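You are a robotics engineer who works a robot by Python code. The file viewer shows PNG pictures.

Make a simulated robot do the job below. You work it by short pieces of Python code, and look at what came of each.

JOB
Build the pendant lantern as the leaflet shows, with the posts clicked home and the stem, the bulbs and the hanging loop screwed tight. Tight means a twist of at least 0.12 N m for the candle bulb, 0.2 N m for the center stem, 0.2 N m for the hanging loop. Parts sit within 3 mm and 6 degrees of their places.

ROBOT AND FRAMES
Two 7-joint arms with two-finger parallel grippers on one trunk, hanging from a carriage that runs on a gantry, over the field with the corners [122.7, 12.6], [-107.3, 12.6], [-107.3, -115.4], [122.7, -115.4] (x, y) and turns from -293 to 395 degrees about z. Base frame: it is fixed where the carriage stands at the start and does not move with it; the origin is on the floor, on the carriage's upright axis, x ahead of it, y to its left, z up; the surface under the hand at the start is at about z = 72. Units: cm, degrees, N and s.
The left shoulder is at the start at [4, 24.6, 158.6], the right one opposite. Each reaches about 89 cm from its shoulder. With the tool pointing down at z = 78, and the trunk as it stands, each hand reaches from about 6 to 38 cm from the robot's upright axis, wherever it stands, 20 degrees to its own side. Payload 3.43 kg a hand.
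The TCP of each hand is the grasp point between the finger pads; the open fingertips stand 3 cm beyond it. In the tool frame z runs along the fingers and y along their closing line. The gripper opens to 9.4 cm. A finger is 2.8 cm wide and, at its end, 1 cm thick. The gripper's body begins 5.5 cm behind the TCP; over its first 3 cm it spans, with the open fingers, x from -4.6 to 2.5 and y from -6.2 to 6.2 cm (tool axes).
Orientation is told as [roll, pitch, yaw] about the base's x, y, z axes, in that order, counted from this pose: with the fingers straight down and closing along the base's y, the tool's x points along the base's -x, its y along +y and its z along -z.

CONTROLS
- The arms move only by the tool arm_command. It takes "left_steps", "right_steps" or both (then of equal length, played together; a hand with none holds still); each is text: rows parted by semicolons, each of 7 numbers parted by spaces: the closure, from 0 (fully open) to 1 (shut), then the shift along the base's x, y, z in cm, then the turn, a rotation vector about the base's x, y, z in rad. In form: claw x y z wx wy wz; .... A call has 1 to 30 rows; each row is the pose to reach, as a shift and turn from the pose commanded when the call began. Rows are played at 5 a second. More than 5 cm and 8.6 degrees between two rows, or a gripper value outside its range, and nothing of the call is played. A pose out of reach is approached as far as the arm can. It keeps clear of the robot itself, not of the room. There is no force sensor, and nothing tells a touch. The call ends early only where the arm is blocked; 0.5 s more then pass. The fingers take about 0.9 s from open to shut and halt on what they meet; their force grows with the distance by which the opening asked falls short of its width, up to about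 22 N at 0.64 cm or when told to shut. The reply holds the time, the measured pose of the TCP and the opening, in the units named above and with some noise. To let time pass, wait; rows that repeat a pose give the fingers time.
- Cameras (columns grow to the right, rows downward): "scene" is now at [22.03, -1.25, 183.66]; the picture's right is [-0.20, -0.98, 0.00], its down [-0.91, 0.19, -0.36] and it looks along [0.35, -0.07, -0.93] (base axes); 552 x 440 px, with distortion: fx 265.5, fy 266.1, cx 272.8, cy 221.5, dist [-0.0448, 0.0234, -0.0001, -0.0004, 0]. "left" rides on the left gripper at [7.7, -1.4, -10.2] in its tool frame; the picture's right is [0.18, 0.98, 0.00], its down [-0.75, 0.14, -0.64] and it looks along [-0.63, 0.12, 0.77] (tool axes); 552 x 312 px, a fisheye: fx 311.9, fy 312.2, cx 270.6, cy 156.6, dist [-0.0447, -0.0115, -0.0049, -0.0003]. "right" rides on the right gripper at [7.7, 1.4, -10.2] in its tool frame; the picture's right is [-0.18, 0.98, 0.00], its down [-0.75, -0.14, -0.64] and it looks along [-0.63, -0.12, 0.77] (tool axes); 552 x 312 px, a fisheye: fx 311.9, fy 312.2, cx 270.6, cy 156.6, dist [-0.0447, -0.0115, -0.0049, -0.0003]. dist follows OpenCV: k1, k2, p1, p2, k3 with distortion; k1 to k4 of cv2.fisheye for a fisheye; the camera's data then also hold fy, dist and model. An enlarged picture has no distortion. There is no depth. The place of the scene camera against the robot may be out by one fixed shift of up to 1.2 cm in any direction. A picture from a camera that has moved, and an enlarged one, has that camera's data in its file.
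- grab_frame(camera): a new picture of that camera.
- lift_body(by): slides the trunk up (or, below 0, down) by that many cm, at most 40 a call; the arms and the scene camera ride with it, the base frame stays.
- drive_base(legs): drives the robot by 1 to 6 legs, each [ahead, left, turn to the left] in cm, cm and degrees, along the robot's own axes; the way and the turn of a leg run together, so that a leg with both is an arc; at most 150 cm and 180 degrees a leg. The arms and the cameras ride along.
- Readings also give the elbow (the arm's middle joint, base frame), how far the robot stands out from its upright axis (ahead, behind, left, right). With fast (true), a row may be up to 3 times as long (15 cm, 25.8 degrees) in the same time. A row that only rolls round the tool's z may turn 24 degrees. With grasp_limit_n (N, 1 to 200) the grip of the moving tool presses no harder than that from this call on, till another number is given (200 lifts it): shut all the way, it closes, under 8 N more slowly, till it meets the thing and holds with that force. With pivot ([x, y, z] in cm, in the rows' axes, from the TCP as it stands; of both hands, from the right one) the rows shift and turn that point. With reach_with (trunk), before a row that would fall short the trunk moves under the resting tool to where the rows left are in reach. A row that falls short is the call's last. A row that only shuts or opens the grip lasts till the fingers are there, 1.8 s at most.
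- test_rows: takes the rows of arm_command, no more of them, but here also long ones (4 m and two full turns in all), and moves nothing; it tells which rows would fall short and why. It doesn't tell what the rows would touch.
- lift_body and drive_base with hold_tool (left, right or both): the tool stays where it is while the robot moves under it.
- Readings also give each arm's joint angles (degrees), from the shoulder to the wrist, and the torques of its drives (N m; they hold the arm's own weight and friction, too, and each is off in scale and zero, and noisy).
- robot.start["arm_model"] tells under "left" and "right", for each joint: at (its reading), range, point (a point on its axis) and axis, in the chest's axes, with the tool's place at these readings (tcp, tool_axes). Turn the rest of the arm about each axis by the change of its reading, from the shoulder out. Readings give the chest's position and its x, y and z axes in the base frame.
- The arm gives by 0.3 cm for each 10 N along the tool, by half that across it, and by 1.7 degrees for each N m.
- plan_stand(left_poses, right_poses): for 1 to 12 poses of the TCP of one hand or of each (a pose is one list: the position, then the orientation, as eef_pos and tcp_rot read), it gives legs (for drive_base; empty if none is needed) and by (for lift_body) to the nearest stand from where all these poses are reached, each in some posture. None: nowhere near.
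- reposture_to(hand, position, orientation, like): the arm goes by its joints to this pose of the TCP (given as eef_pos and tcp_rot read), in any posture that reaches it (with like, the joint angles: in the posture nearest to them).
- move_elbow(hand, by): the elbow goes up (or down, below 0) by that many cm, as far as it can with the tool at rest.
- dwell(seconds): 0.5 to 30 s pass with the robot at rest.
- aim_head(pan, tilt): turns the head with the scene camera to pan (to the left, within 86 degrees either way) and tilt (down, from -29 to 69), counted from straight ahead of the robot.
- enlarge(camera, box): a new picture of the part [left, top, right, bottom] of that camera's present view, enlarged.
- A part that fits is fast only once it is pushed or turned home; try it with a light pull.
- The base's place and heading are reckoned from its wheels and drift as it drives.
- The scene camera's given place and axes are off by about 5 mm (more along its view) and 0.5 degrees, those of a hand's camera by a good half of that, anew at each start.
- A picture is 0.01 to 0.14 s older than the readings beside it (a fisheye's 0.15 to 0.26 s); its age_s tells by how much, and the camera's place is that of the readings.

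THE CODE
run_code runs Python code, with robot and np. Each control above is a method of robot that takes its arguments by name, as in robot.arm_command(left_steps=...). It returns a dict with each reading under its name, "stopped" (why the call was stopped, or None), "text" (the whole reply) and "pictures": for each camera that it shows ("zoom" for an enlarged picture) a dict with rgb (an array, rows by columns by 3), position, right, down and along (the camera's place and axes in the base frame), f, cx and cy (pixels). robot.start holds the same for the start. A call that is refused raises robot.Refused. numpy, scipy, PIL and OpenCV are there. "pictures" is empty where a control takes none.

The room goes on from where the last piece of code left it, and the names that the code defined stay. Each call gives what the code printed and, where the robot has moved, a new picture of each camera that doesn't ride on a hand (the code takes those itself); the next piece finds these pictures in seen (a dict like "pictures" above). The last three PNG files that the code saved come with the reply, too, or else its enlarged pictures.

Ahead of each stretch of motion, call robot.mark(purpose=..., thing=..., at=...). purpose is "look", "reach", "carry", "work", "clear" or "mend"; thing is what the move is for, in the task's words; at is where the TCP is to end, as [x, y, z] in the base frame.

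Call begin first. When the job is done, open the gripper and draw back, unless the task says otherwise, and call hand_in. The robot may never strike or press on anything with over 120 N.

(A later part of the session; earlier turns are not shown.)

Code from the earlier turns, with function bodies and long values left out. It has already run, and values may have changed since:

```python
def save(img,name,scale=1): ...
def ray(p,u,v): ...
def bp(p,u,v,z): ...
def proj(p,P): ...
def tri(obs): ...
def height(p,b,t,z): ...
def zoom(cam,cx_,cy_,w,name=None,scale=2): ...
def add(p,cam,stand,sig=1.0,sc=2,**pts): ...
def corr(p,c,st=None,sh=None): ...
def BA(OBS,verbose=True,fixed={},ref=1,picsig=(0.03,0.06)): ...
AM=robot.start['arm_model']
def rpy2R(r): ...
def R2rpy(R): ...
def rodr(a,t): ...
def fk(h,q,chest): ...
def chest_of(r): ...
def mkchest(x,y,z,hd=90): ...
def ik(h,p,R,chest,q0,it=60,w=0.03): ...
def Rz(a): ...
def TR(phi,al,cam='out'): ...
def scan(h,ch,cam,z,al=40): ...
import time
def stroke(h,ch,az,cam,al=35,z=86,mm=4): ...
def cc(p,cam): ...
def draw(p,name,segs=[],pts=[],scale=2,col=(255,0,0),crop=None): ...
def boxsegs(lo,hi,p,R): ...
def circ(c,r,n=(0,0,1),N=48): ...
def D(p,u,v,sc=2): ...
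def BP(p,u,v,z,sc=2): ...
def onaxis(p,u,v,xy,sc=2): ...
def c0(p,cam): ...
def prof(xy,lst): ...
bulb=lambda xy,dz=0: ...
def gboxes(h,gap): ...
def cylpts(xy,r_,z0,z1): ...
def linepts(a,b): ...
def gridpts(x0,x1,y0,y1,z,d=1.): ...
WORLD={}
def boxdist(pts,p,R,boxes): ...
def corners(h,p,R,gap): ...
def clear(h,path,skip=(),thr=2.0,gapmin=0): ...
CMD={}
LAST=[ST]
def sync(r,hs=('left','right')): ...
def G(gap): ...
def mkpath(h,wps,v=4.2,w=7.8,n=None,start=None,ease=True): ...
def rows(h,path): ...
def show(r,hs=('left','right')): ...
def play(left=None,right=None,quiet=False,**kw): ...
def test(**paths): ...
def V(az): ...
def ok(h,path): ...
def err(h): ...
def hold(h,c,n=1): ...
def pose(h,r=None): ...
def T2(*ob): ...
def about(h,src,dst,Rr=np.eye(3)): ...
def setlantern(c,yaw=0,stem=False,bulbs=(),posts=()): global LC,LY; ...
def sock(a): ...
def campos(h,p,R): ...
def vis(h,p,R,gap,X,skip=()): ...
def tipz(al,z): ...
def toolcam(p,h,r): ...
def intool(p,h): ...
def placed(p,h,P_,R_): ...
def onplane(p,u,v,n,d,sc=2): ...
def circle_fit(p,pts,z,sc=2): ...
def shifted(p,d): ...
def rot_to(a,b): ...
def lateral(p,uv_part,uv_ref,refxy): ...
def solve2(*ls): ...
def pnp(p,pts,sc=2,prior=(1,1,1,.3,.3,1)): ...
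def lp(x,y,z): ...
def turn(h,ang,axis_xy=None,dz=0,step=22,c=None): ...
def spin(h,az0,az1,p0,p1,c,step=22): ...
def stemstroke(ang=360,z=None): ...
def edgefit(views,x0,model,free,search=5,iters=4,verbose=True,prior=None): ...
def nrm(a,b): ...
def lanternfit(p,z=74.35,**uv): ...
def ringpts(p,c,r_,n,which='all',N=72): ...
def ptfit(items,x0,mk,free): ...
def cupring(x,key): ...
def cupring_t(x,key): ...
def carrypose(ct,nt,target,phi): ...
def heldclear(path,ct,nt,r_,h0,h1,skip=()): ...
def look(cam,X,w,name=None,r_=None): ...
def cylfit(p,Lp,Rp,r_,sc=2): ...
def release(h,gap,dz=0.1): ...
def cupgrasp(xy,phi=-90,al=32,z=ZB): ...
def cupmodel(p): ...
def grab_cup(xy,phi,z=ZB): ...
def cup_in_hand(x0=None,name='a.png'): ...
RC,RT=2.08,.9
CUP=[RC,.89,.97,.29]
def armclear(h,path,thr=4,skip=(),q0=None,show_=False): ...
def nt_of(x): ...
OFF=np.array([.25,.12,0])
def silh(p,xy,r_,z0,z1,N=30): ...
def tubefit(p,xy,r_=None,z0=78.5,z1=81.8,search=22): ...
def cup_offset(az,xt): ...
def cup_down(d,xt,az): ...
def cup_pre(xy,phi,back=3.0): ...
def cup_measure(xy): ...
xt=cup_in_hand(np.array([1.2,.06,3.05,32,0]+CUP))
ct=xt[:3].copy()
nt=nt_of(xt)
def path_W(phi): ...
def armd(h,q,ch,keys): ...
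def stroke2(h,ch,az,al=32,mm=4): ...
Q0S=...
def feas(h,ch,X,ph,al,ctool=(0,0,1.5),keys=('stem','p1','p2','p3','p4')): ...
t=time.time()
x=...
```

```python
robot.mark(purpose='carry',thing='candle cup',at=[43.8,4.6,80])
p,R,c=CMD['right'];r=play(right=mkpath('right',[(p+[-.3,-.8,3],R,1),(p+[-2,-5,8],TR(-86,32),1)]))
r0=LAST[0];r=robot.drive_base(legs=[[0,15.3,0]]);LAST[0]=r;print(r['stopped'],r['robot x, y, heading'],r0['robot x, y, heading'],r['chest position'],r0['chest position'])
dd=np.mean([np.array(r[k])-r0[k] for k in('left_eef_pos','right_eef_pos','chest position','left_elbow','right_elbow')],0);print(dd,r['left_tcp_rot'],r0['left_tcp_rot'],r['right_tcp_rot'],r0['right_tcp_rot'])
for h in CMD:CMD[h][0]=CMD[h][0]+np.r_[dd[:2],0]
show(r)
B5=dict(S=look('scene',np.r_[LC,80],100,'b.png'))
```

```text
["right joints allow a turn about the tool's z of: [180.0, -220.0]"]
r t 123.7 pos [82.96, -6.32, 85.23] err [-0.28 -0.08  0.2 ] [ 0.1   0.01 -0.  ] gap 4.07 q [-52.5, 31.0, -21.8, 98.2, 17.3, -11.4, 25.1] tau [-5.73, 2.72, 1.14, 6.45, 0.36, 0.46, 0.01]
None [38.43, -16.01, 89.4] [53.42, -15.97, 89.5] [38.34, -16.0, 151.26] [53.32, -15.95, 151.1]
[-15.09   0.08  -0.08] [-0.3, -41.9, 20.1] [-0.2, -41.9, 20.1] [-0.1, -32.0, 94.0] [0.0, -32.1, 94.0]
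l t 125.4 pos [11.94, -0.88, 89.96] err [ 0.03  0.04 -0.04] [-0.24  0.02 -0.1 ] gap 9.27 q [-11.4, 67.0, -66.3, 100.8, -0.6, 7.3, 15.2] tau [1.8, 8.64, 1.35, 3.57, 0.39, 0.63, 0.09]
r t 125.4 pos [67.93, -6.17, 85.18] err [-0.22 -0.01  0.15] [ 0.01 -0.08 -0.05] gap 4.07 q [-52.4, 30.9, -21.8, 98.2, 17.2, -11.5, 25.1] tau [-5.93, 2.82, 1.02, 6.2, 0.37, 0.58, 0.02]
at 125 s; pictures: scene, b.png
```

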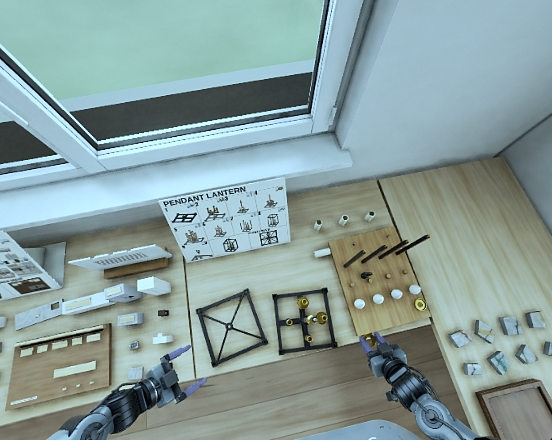

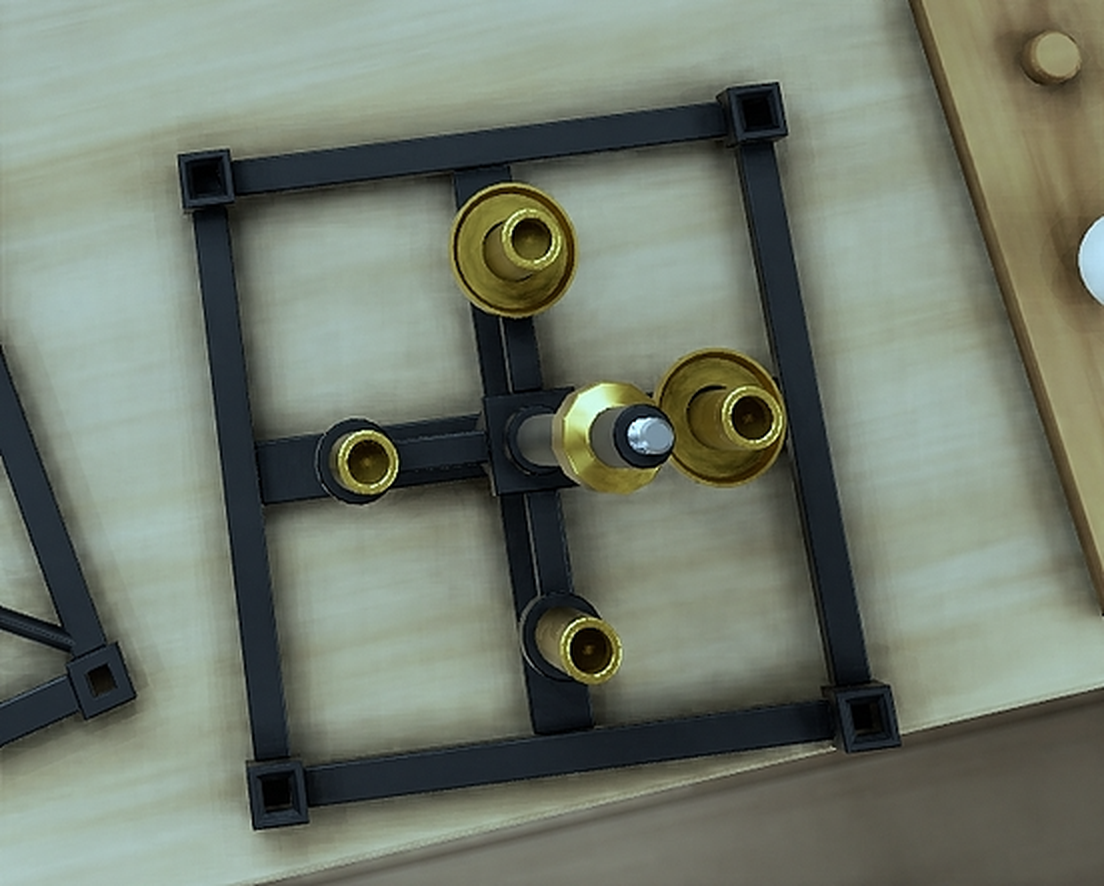

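```python
Sa=cc(B5['S'],'scene');c_,y_=lanternfit(Sa,NW=(204,178),NE=(756,109),SW=(277,792),SE=(867,715),N=(531,238),E=(752,417),S=(591,650),W=(367,462));setlantern(c_,y_,stem=True)
def path_W(phi):
    hp,hR=carrypose(ct,nt,np.r_[sock(180),84.2]+OFF,phi);p,R,c=CMD['right']
    return mkpath('right',[([52,-8,88.5],TR(-100,32),1),([41.5,-3,89.5],hR,1),(hp+[-.3,-.3,.9],hR,1)])+[(hp+[0,0,.4],hR,1),(hp,hR,1)]
for phi in(-115,-122,-130):
    pr=path_W(phi);dn=mkpath('right',[(pr[-1][0]-[0,0,7.4],pr[-1][1],1)],v=2,start=pr[-1])
    print(phi,len(pr),clear('right',pr[1:]+dn,gapmin=5.0,thr=2.5),heldclear(pr[1:-2],ct,nt,2.1,0,.9),armclear('right',pr+dn),ok('right',pr+dn))
```

```text
centre [49.67  4.69] yaw -5.17 res [[-0.07, 0.01], [-0.01, 0.05], [-0.01, 0.06], [-0.0, 0.06], [0.08, -0.03], [0.04, -0.1], [-0.02, -0.06], [-0.01, 0.0]]
-115 12 {'stem': (0.7, 'f2', 13), 'tW': (1.43, 't1', 11), 'tS': (1.94, 'body', 15), 'arms': (0.54, 't2', 15)} (1.55, 'tW', 8) ({}, [-15.0, -1.0, -59.0, 62.0, 57.0, -32.0, 40.0], 0.0) every row is in reach
-122 12 {'stem': (0.89, 't2', 14), 'tW': (1.43, 't1', 15), 'arms': (0.72, 't2', 15)} (1.55, 'tW', 8) ({}, [-12.0, -2.0, -64.0, 58.0, 61.0, -38.0, 48.0], 0.0) every row is in reach
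-130 13 {'tW': (1.44, 't1', 12), 'stem': (0.83, 't2', 12), 'arms': (0.92, 't2', 16)} (1.55, 'tW', 9) ({}, [-9.0, -4.0, -67.0, 54.0, 64.0, -44.0, 56.0], 0.0) every row is in reach
at 125 s; pictures: scene
```

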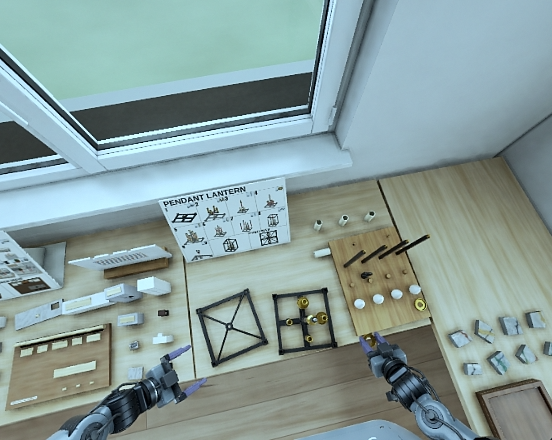

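```python
r=play(right=path_W(-130))
d,cp,xt=cup_offset(180,xt);X=np.r_[sock(180),84];B4=dict(L=look('left',X,50,'b.png'),S=look('scene',X,50,'c.png'))
```

```text
["right joints allow a turn about the tool's z of: [0.0, -210.0]"]
r t 129.2 pos [43.42, 4.68, 87.54] err [-0.25 -0.02  0.12] [ 0.06 -0.13  0.05] gap 4.07 q [-22.4, -8.0, -50.7, 76.8, 73.4, -31.9, 24.7] tau [-1.0, -5.85, -1.77, 8.15, 0.37, 0.5, -0.08]
fit [1.062, 0.054, 3.135, 32.551, 0.012, 2.08, 0.89, 0.97, 0.29] med 0.54 n 129
fit [44.064, 5.657] med 0.28 n 47
cup [44.13  5.33 84.2 ] tube [44.06  5.66] need [-0.07  0.33]
at 129 s; pictures: scene, a.png, b.png, c.png
```

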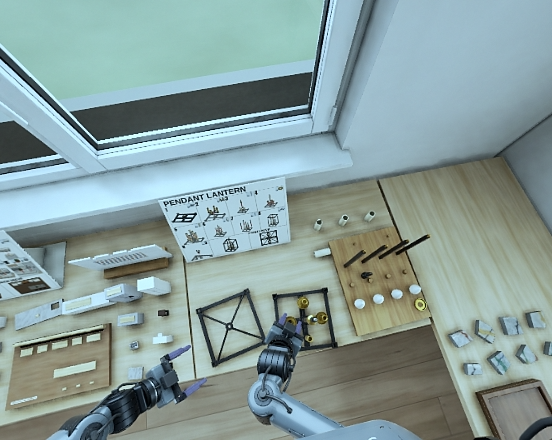

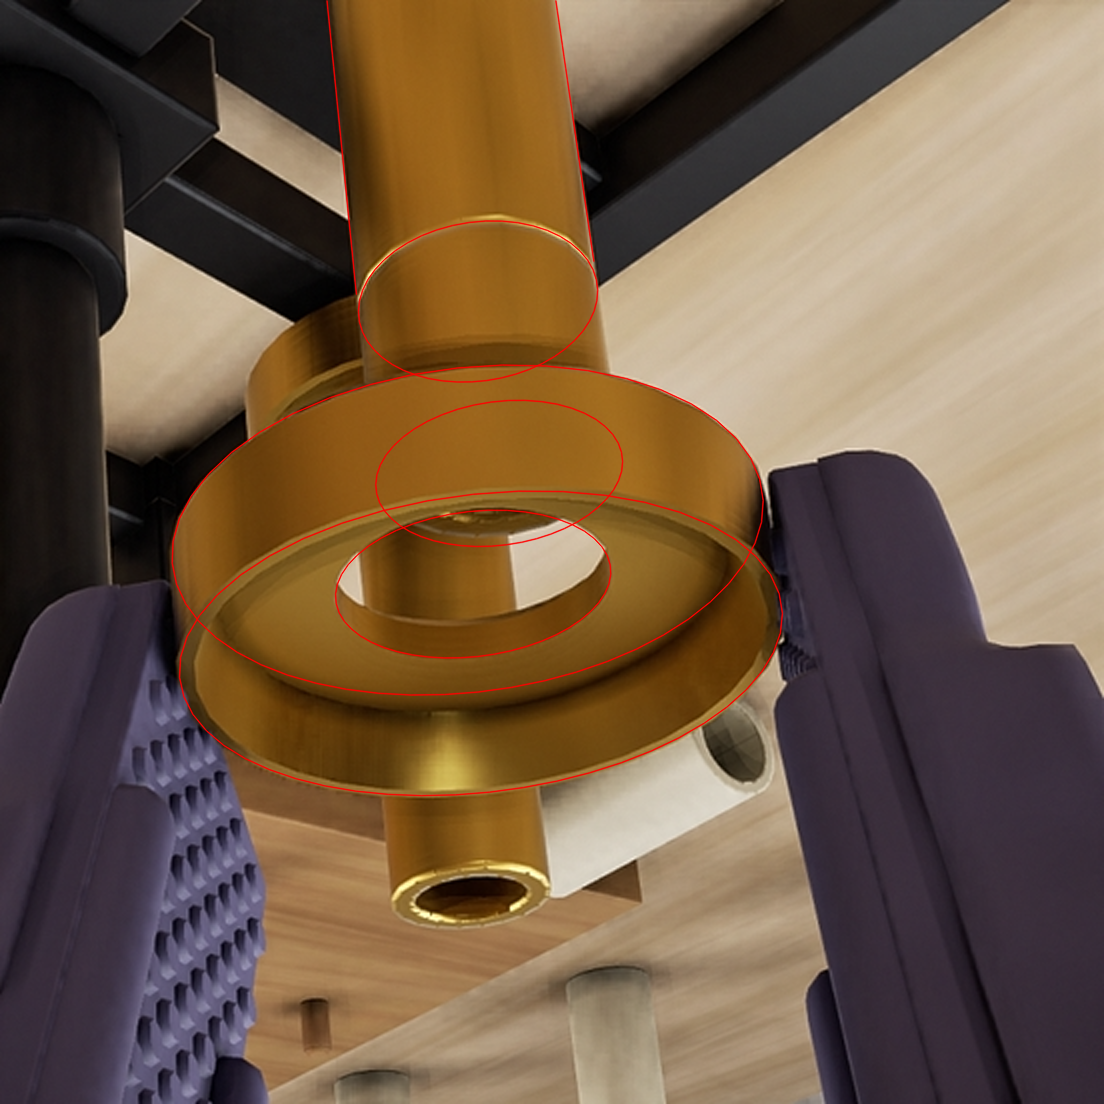

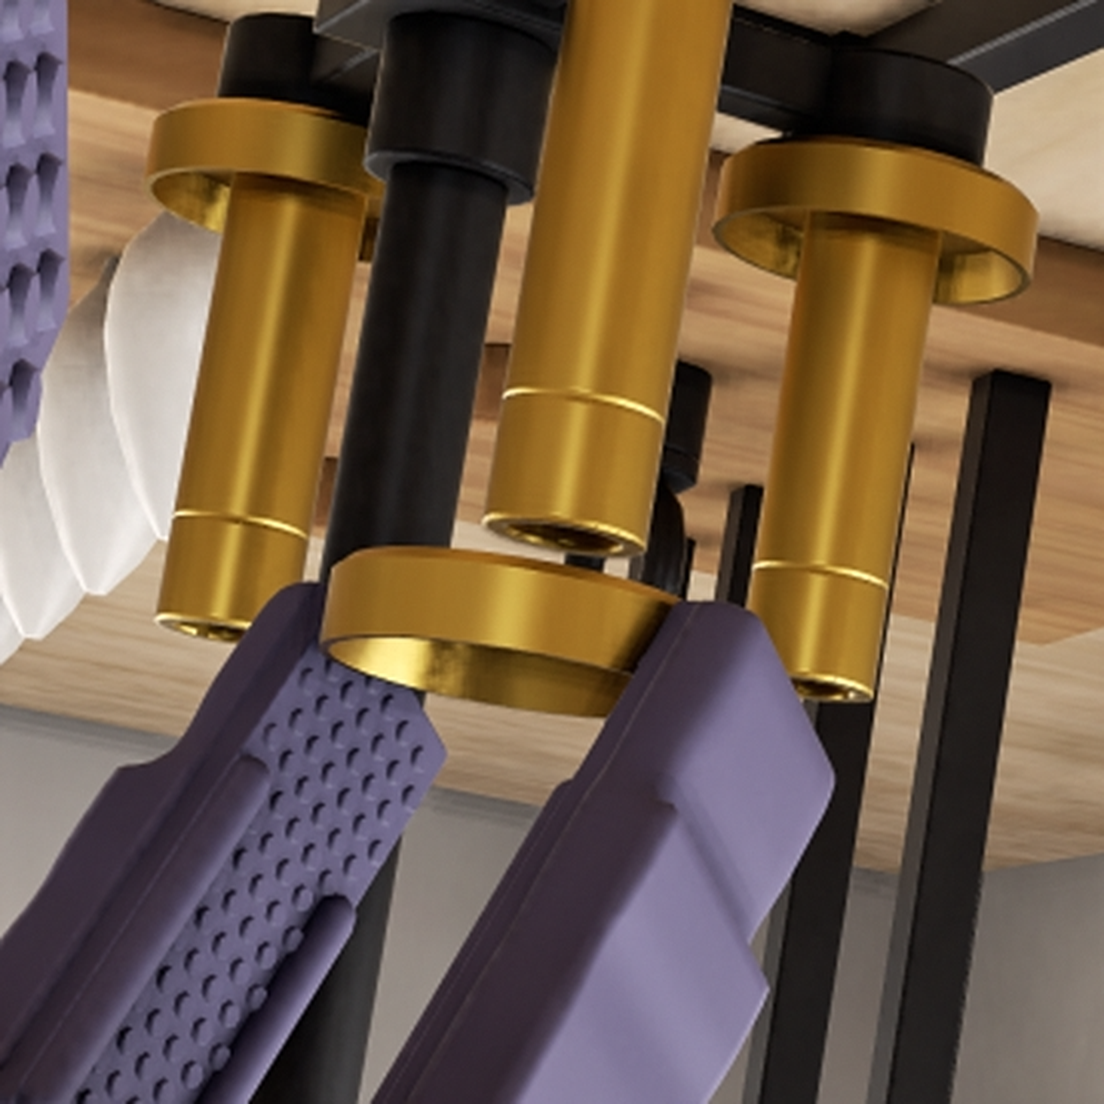

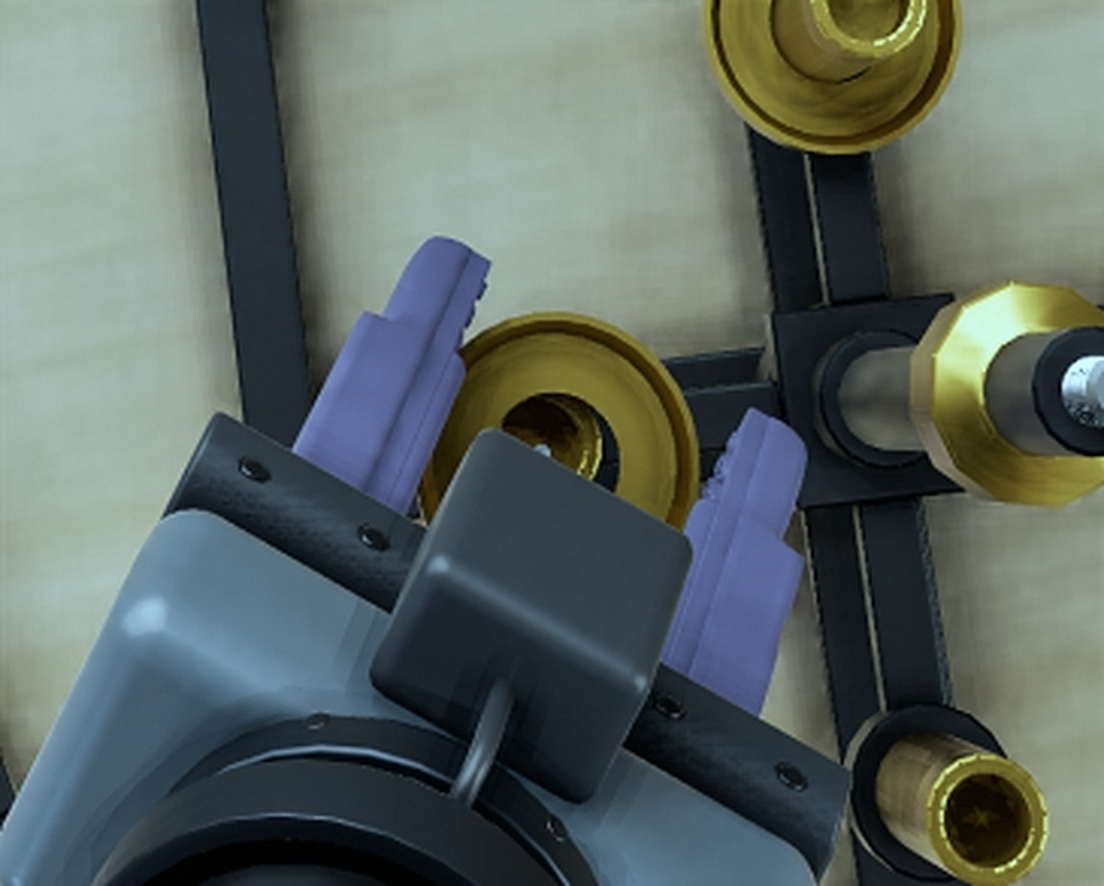

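```python
La=cc(B4['L'],'left');Sa=cc(B4['S'],'scene')
tL=cylfit(La,[(503,395),(483,520)],[(667,418),(646,545)],RT);print(tL)
n=np.array([-(tL[0]-La['position'][:2])[1],(tL[0]-La['position'][:2])[0]]);n/=np.linalg.norm(n)
e=onaxis(La,322,620,sock(180));e0=onaxis(La,563,535,sock(180));print(n,(e[:2]-e0[:2])@n,e,e0)
xs=ptfit([(Sa,'rim',[(470,343),(510,318),(560,311),(620,328),(670,375),(697,440),(698,480),(424,480)])],[43.9,5.1,84.2,0,0]+CUP,cupring,[0,1])
xh=ptfit([(Sa,'hole',[(502,425),(530,398),(560,393),(600,411),(619,450),(615,490)])],[43.9,5.1,84.2,0,0]+CUP,cupring,[0,1])
xq=ptfit([(Sa,'base',[(585,405),(599,425),(603,450),(594,478)])],[43.9,5.1,83.5,0,0,.9,0,0,0],cupring,[0,1])
```

```text
(array([44.31,  5.41]), np.float64(45.7082794946062), np.float64(0.0), np.float64(0.02))
[-0.27  0.96] -2.373649417537421 [44.39  2.95 85.05] [43.87  5.27 83.67]
[44.0, 4.93, 84.2, 0.0, 0.0, 2.08, 0.89, 0.97, 0.29] [-0.2  0.6  0.1 -0.2 -1.  -0.7 -1.  -2.7]
[43.98, 4.91, 84.2, 0.0, 0.0, 2.08, 0.89, 0.97, 0.29] [-1.  -0.1  0.   0.5 -0.4 -0.9]
[43.88, 5.16, 83.5, 0.0, 0.0, 0.9, 0.0, 0.0, 0.0] [-0.6  0.5  0.5 -0.5]
at 129 s; pictures: none, as the robot has not moved
```

```python
cup_down(np.array([-.09,.27]),xt,180)
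```

```text
["right joints allow a turn about the tool's z of: [0.0, -360.0]"]
r t 130.7 pos [43.52, 4.93, 86.16] err [-0.06 -0.04  0.04] [ 0.01 -0.19  0.09] gap 4.07 q [-20.5, -7.7, -51.5, 73.3, 72.1, -32.9, 28.2] tau [-1.24, -5.51, -1.49, 7.63, 0.53, 0.59, -0.03]
fit [1.061, 0.055, 3.114, 32.448, -0.028, 2.08, 0.89, 0.97, 0.29] med 0.22 n 71
["right joints allow a turn about the tool's z of: [0.0, -360.0]"]
r t 132.0 pos [43.41, 4.89, 80.3] err [-0.17 -0.08  0.18] [ 0.06 -0.13 -0.05] gap 4.07 q [-13.3, -8.1, -55.3, 55.5, 64.3, -34.4, 46.1] tau [-0.42, -6.1, -0.35, 6.23, 0.58, 0.29, 0.01]
at 132 s; pictures: scene, a.png, b.png, c.png
```

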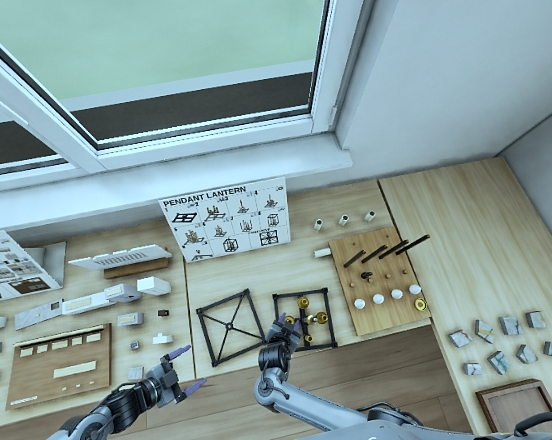

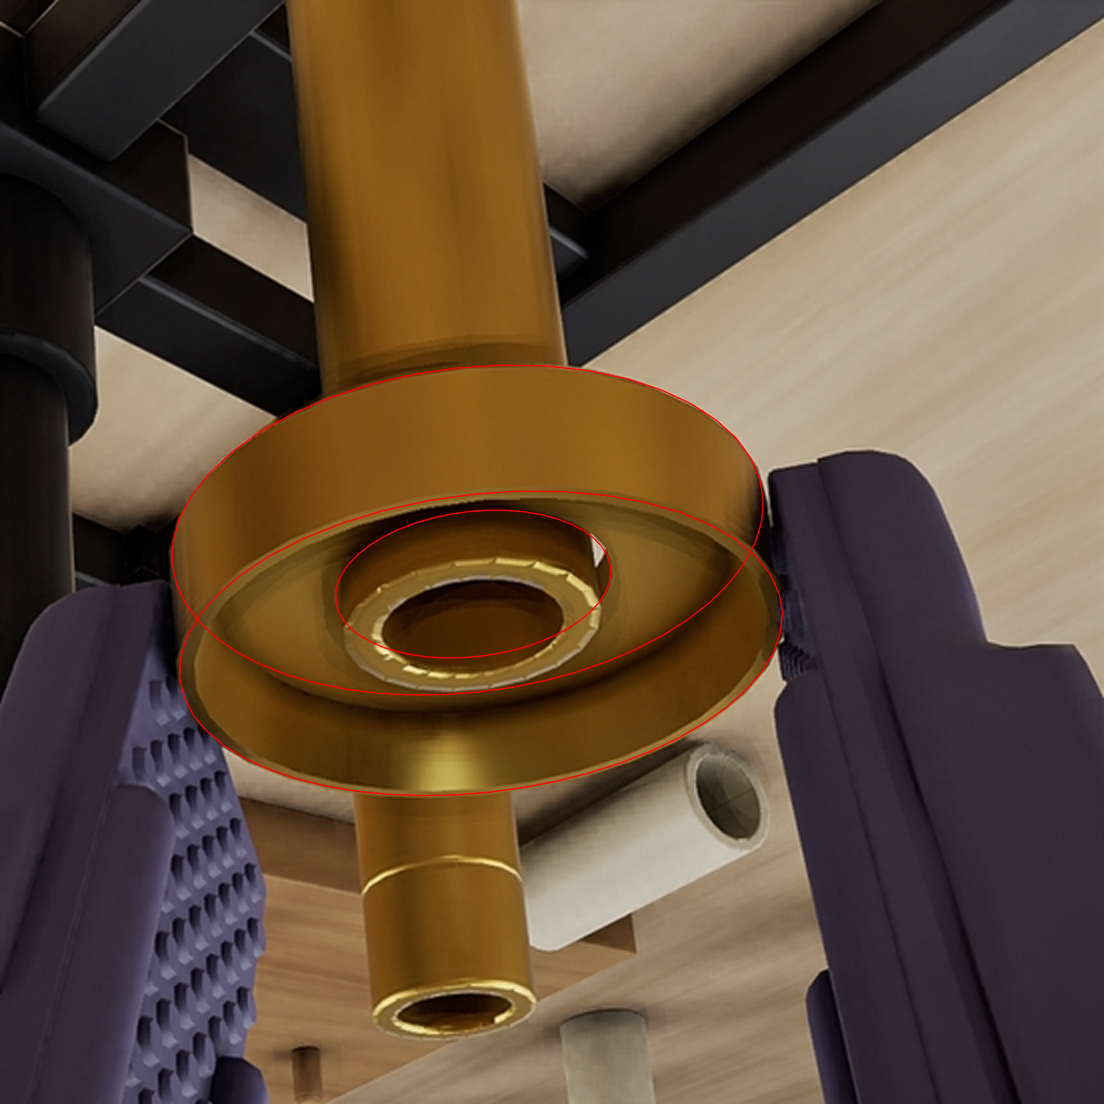

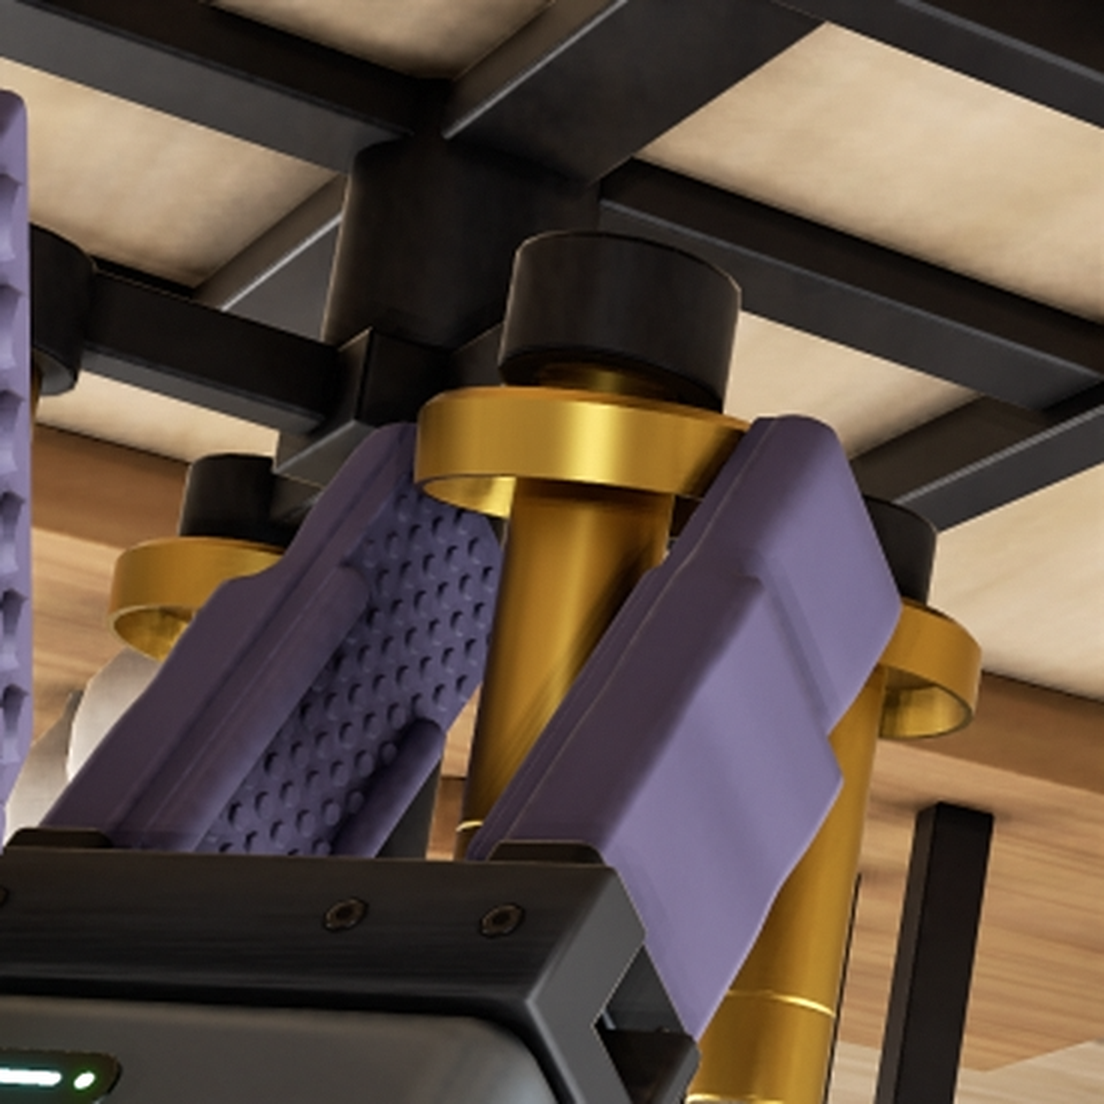

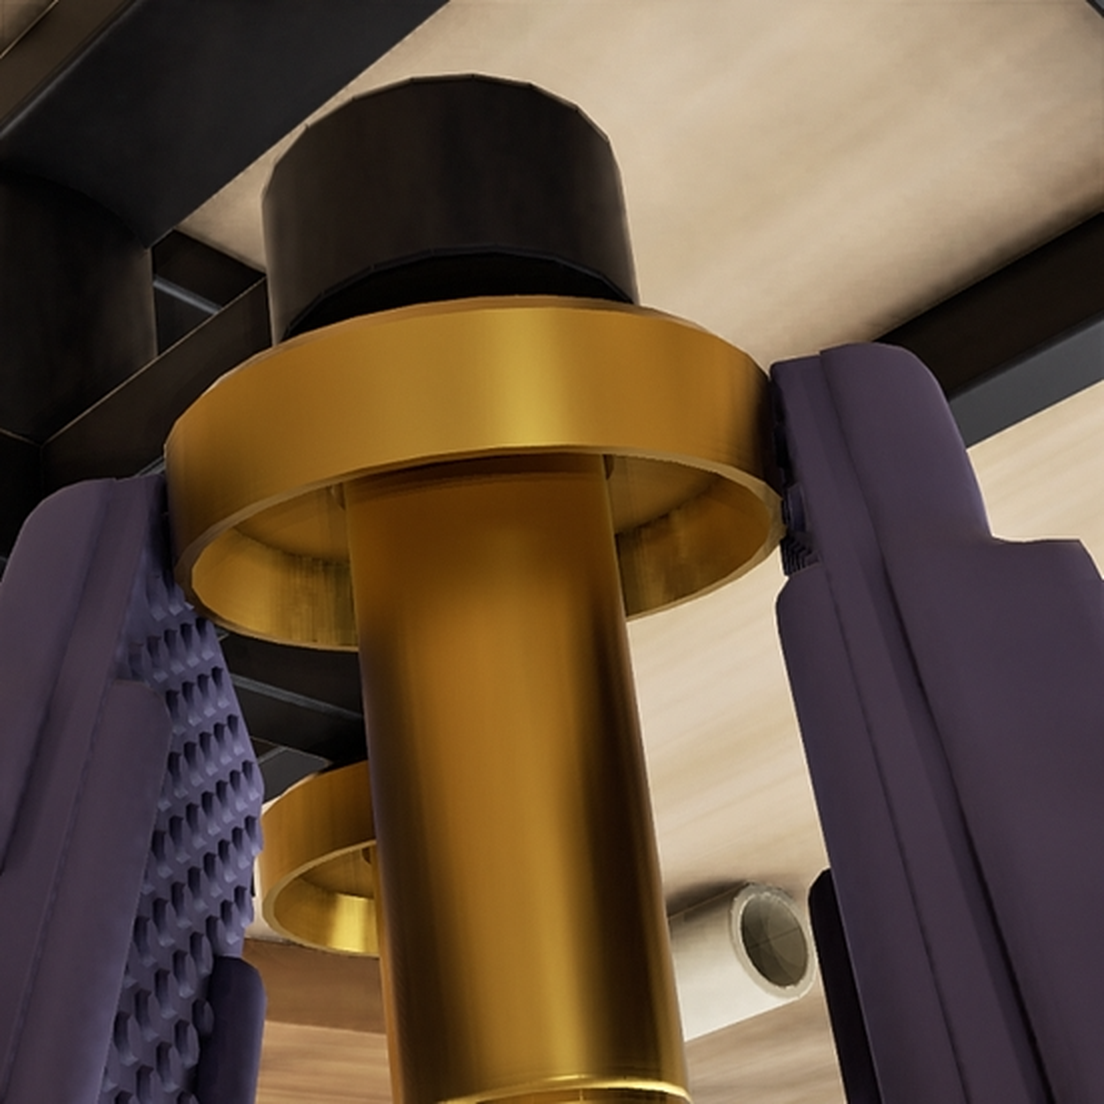

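```python
robot.mark(purpose='clear',thing='candle cup',at=[41,1.5,88])
release('right',5.0,0);look('left',np.r_[sock(180),79],60,'b.png');zoom('right',280,100,160,'c.png');
```

```text
["right joints allow a turn about the tool's z of: [0.0, -360.0]"]
at 133 s; pictures: scene, b.png, c.png
```

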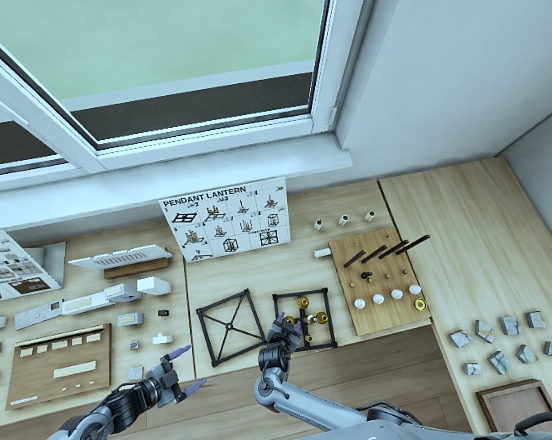

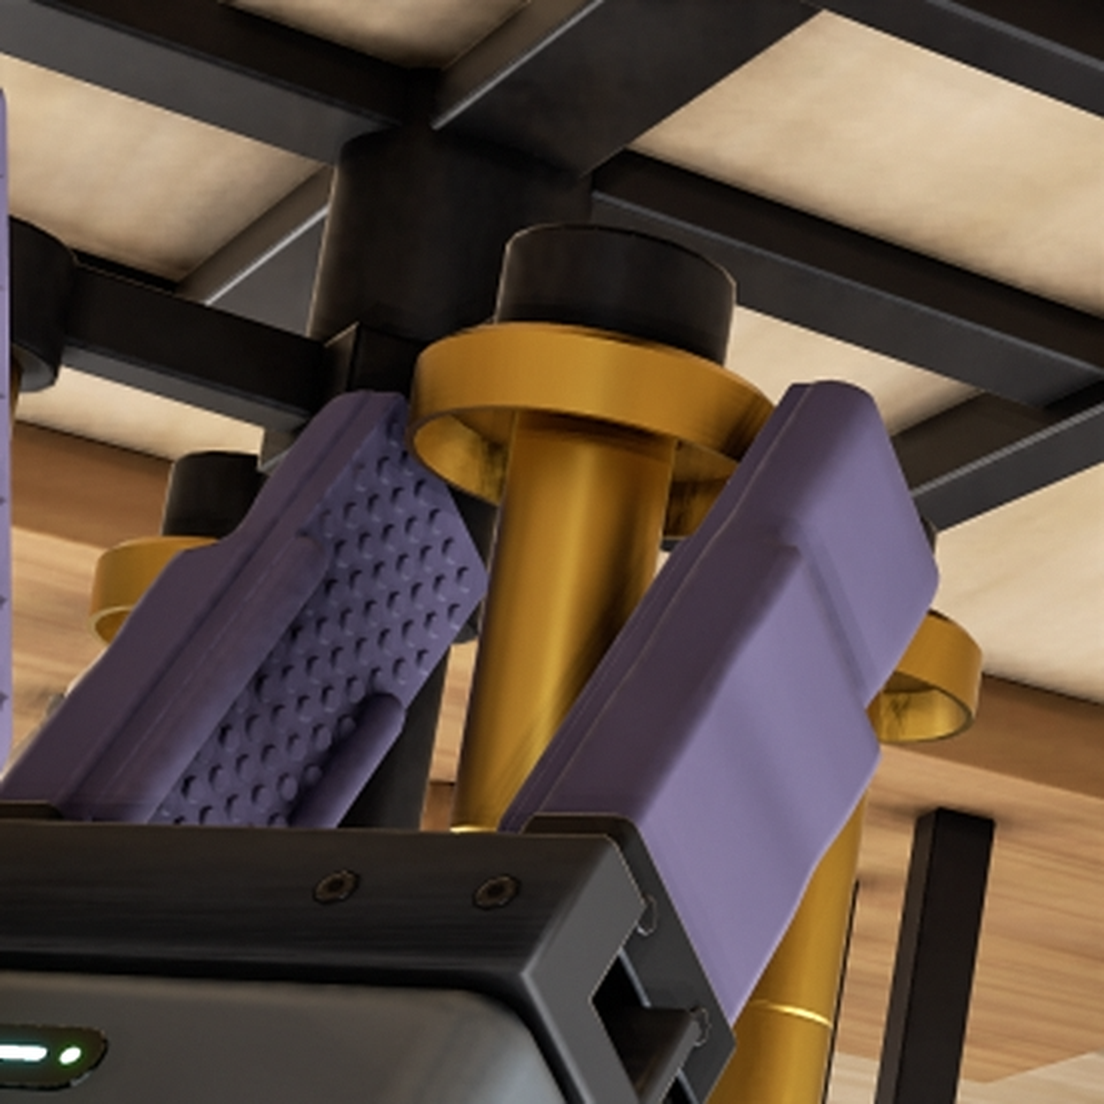

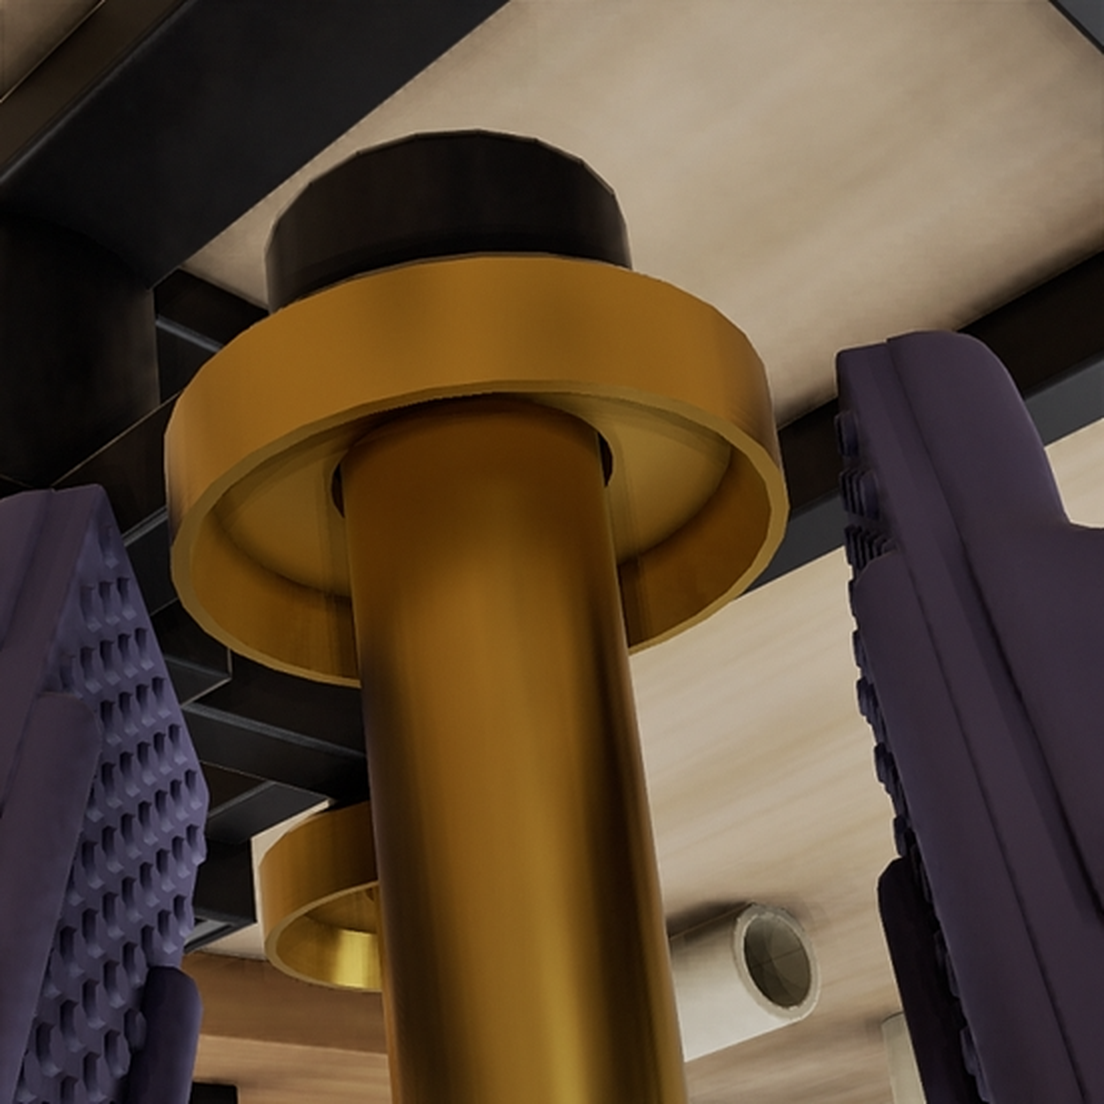

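```python
WORLD['cupW']=cylpts(sock(180),2.08,77,77.9)
p,R,c=CMD['right'];a,Rg=cup_pre([92.9,.95],-98)
pr=mkpath('right',[(p-5*R[:,2]+[0,0,1],R,c),([42,-6,89],TR(-118,32),c),([60,-8,88],TR(-100,32),G(5.4)),([86,-5,84],Rg,G(5.4)),(a-1.5*Rg[:,2],Rg,G(5.4)),(a,Rg,G(5.4))])
print(len(pr),clear('right',pr),armclear('right',pr));t=ok('right',pr);print(t)
if 'short' not in t:
    robot.mark(purpose='reach',thing='candle cup',at=list(a+3*Rg[:,2]))
    r=play(right=pr);x=cup_measure([92.9,.95])
```

```text
18 {'tW': (1.2, 'f2', 0), 'stem': (1.7, 't2', 0), 'cupW': (1.01, 't2', 0), 'k4': (1.82, 't1', 17)} ({}, [-30.0, 51.0, -37.0, 65.0, 16.0, 3.0, 68.0], 0.0)
every row is in reach
["right joints allow a turn about the tool's z of: [330.0, -290.0]"]
r t 136.9 pos [92.73, -1.17, 79.84] err [0.07 0.07 0.14] [ 0.1  -0.01 -0.1 ] gap 5.44 q [-29.5, 51.8, -39.1, 65.2, 17.3, 3.0, 68.7] tau [-2.26, 9.27, 2.9, 1.81, 0.82, 0.08, -0.1]
fit [92.971, 1.084, 73.658, 0.0, 0.0, 2.08, 0.89, 0.97, 0.29] med 0.27 n 169
at 137 s; pictures: scene, a.png
```

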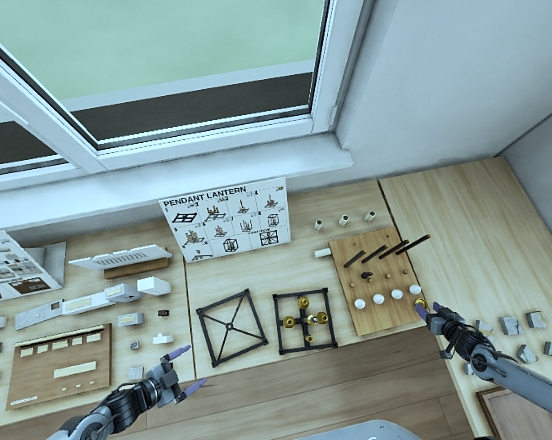

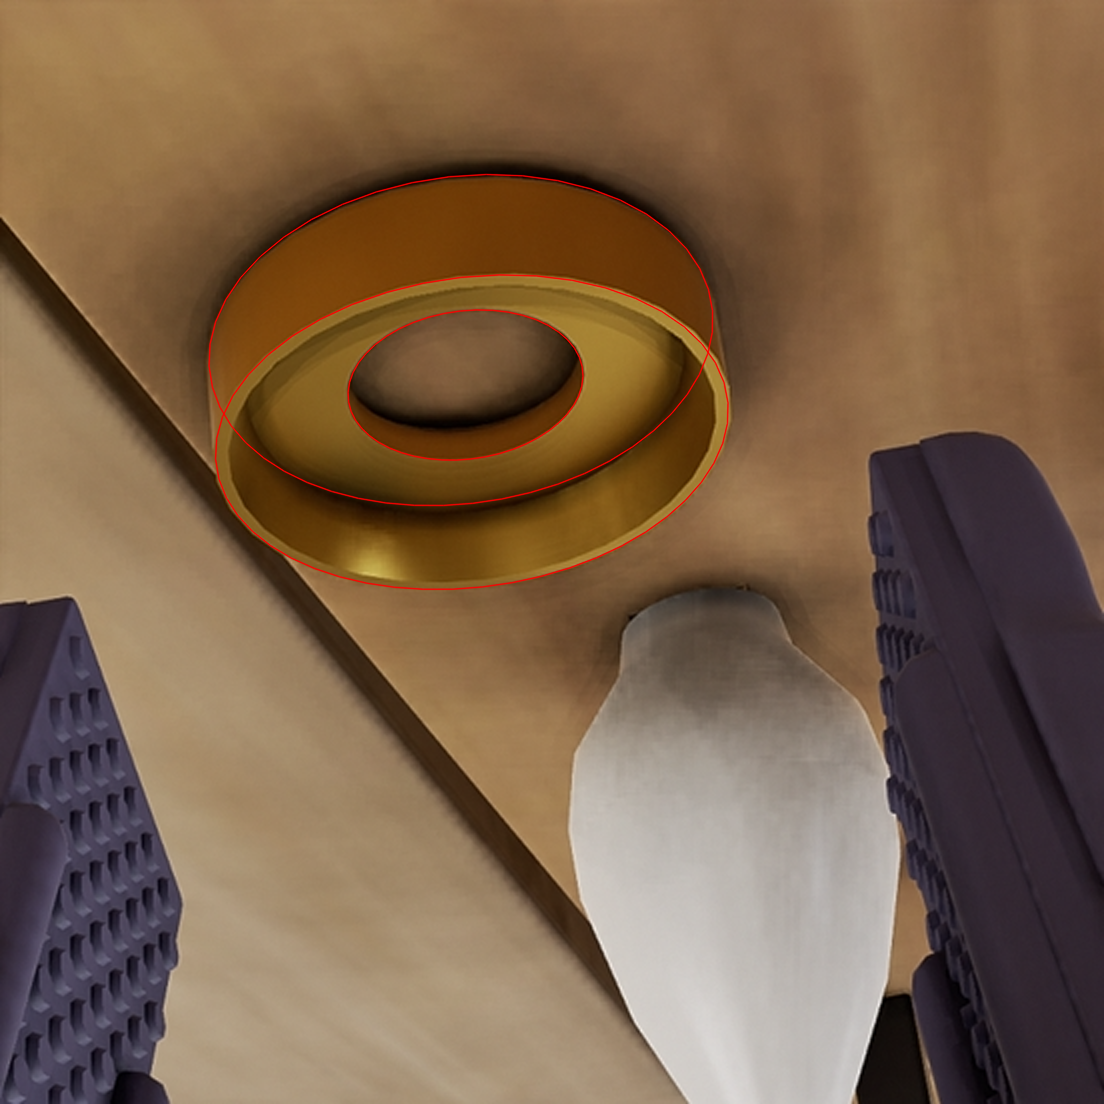

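```python
r=grab_cup(x[:2],-98,z=x[2]);xt=cup_in_hand(np.array([1.15,.06,3.1,32,0]+CUP),'c.png');WORLD.pop('k4')
ct=xt[:3].copy();nt=nt_of(xt)
if 3.6<r['right_finger_gap']<4.3:
    hp,hR=carrypose(ct,nt,np.r_[sock(270),84.2]+OFF,-80);p,R,c=CMD['right']
    pr=mkpath('right',[(p+[-.3,-1,4],R,1),([78,-5,86],TR(-92,32),1),([56,-5.5,89.3],TR(-82,32),1),(hp+[.5,-.3,1],hR,1)])+[(hp+[0,0,.4],hR,1),(hp,hR,1)]
    dn=mkpath('right',[(pr[-1][0]-[0,0,7.4],pr[-1][1],1)],v=2,start=pr[-1])
    t=ok('right',pr+dn);print(len(pr),clear('right',pr[1:]+dn,gapmin=5.0),heldclear(pr[1:-2],ct,nt,2.1,0,.9),armclear('right',pr+dn),t)
    if 'short' not in t:
        robot.mark(purpose='carry',thing='candle cup',at=list(hp-[0,0,7.3]))
        r=play(right=pr);d,cp,xt=cup_offset(270,xt);X=np.r_[sock(270),84];B4=dict(L=look('left',X,50,'b.png'),S=look('scene',X,50,'c.png'))
```

```text
["right joints allow a turn about the tool's z of: [320.0, -300.0]"]
r t 138.9 pos [92.92, 0.6, 77.01] err [-0.04  0.13  0.08] [-0.09  0.1  -0.05] gap 3.94 q [-22.6, 47.0, -40.3, 55.9, 13.6, 6.5, 66.8] tau [-1.25, 9.45, 3.08, 1.21, 0.86, 0.22, -0.06]
fit [1.226, 0.051, 3.006, 32.507, 0.056, 2.08, 0.89, 0.97, 0.29] med 0.5 n 141
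15 {'tS': (1.29, 't1', 15), 'arms': (0.9, 't1', 18), 'cupE': (1.76, 't2', 18)} (1.65, 'tS', 11) ({}, [-30.0, 17.0, -49.0, 82.0, 32.0, -18.0, 18.0], 0.0) every row is in reach
["right joints allow a turn about the tool's z of: [190.0, -240.0]"]
r t 142.2 pos [49.37, -1.56, 87.65] err [-0.18 -0.03  0.26] [ 0.   -0.05  0.2 ] gap 3.83 q [-30.5, 26.3, -57.3, 99.3, 41.9, -28.6, 15.6] tau [-3.49, 0.35, -0.53, 7.88, 0.24, 0.64, -0.03]
fit [1.24, 0.061, 3.034, 31.751, -0.758, 2.08, 0.89, 0.97, 0.29] med 0.47 n 140
fit [49.173, -0.827] med 0.24 n 43
cup [49.38 -0.96 84.17] tube [49.17 -0.83] need [-0.21  0.14]
at 142 s; pictures: scene, a.png, b.png, c.png
```

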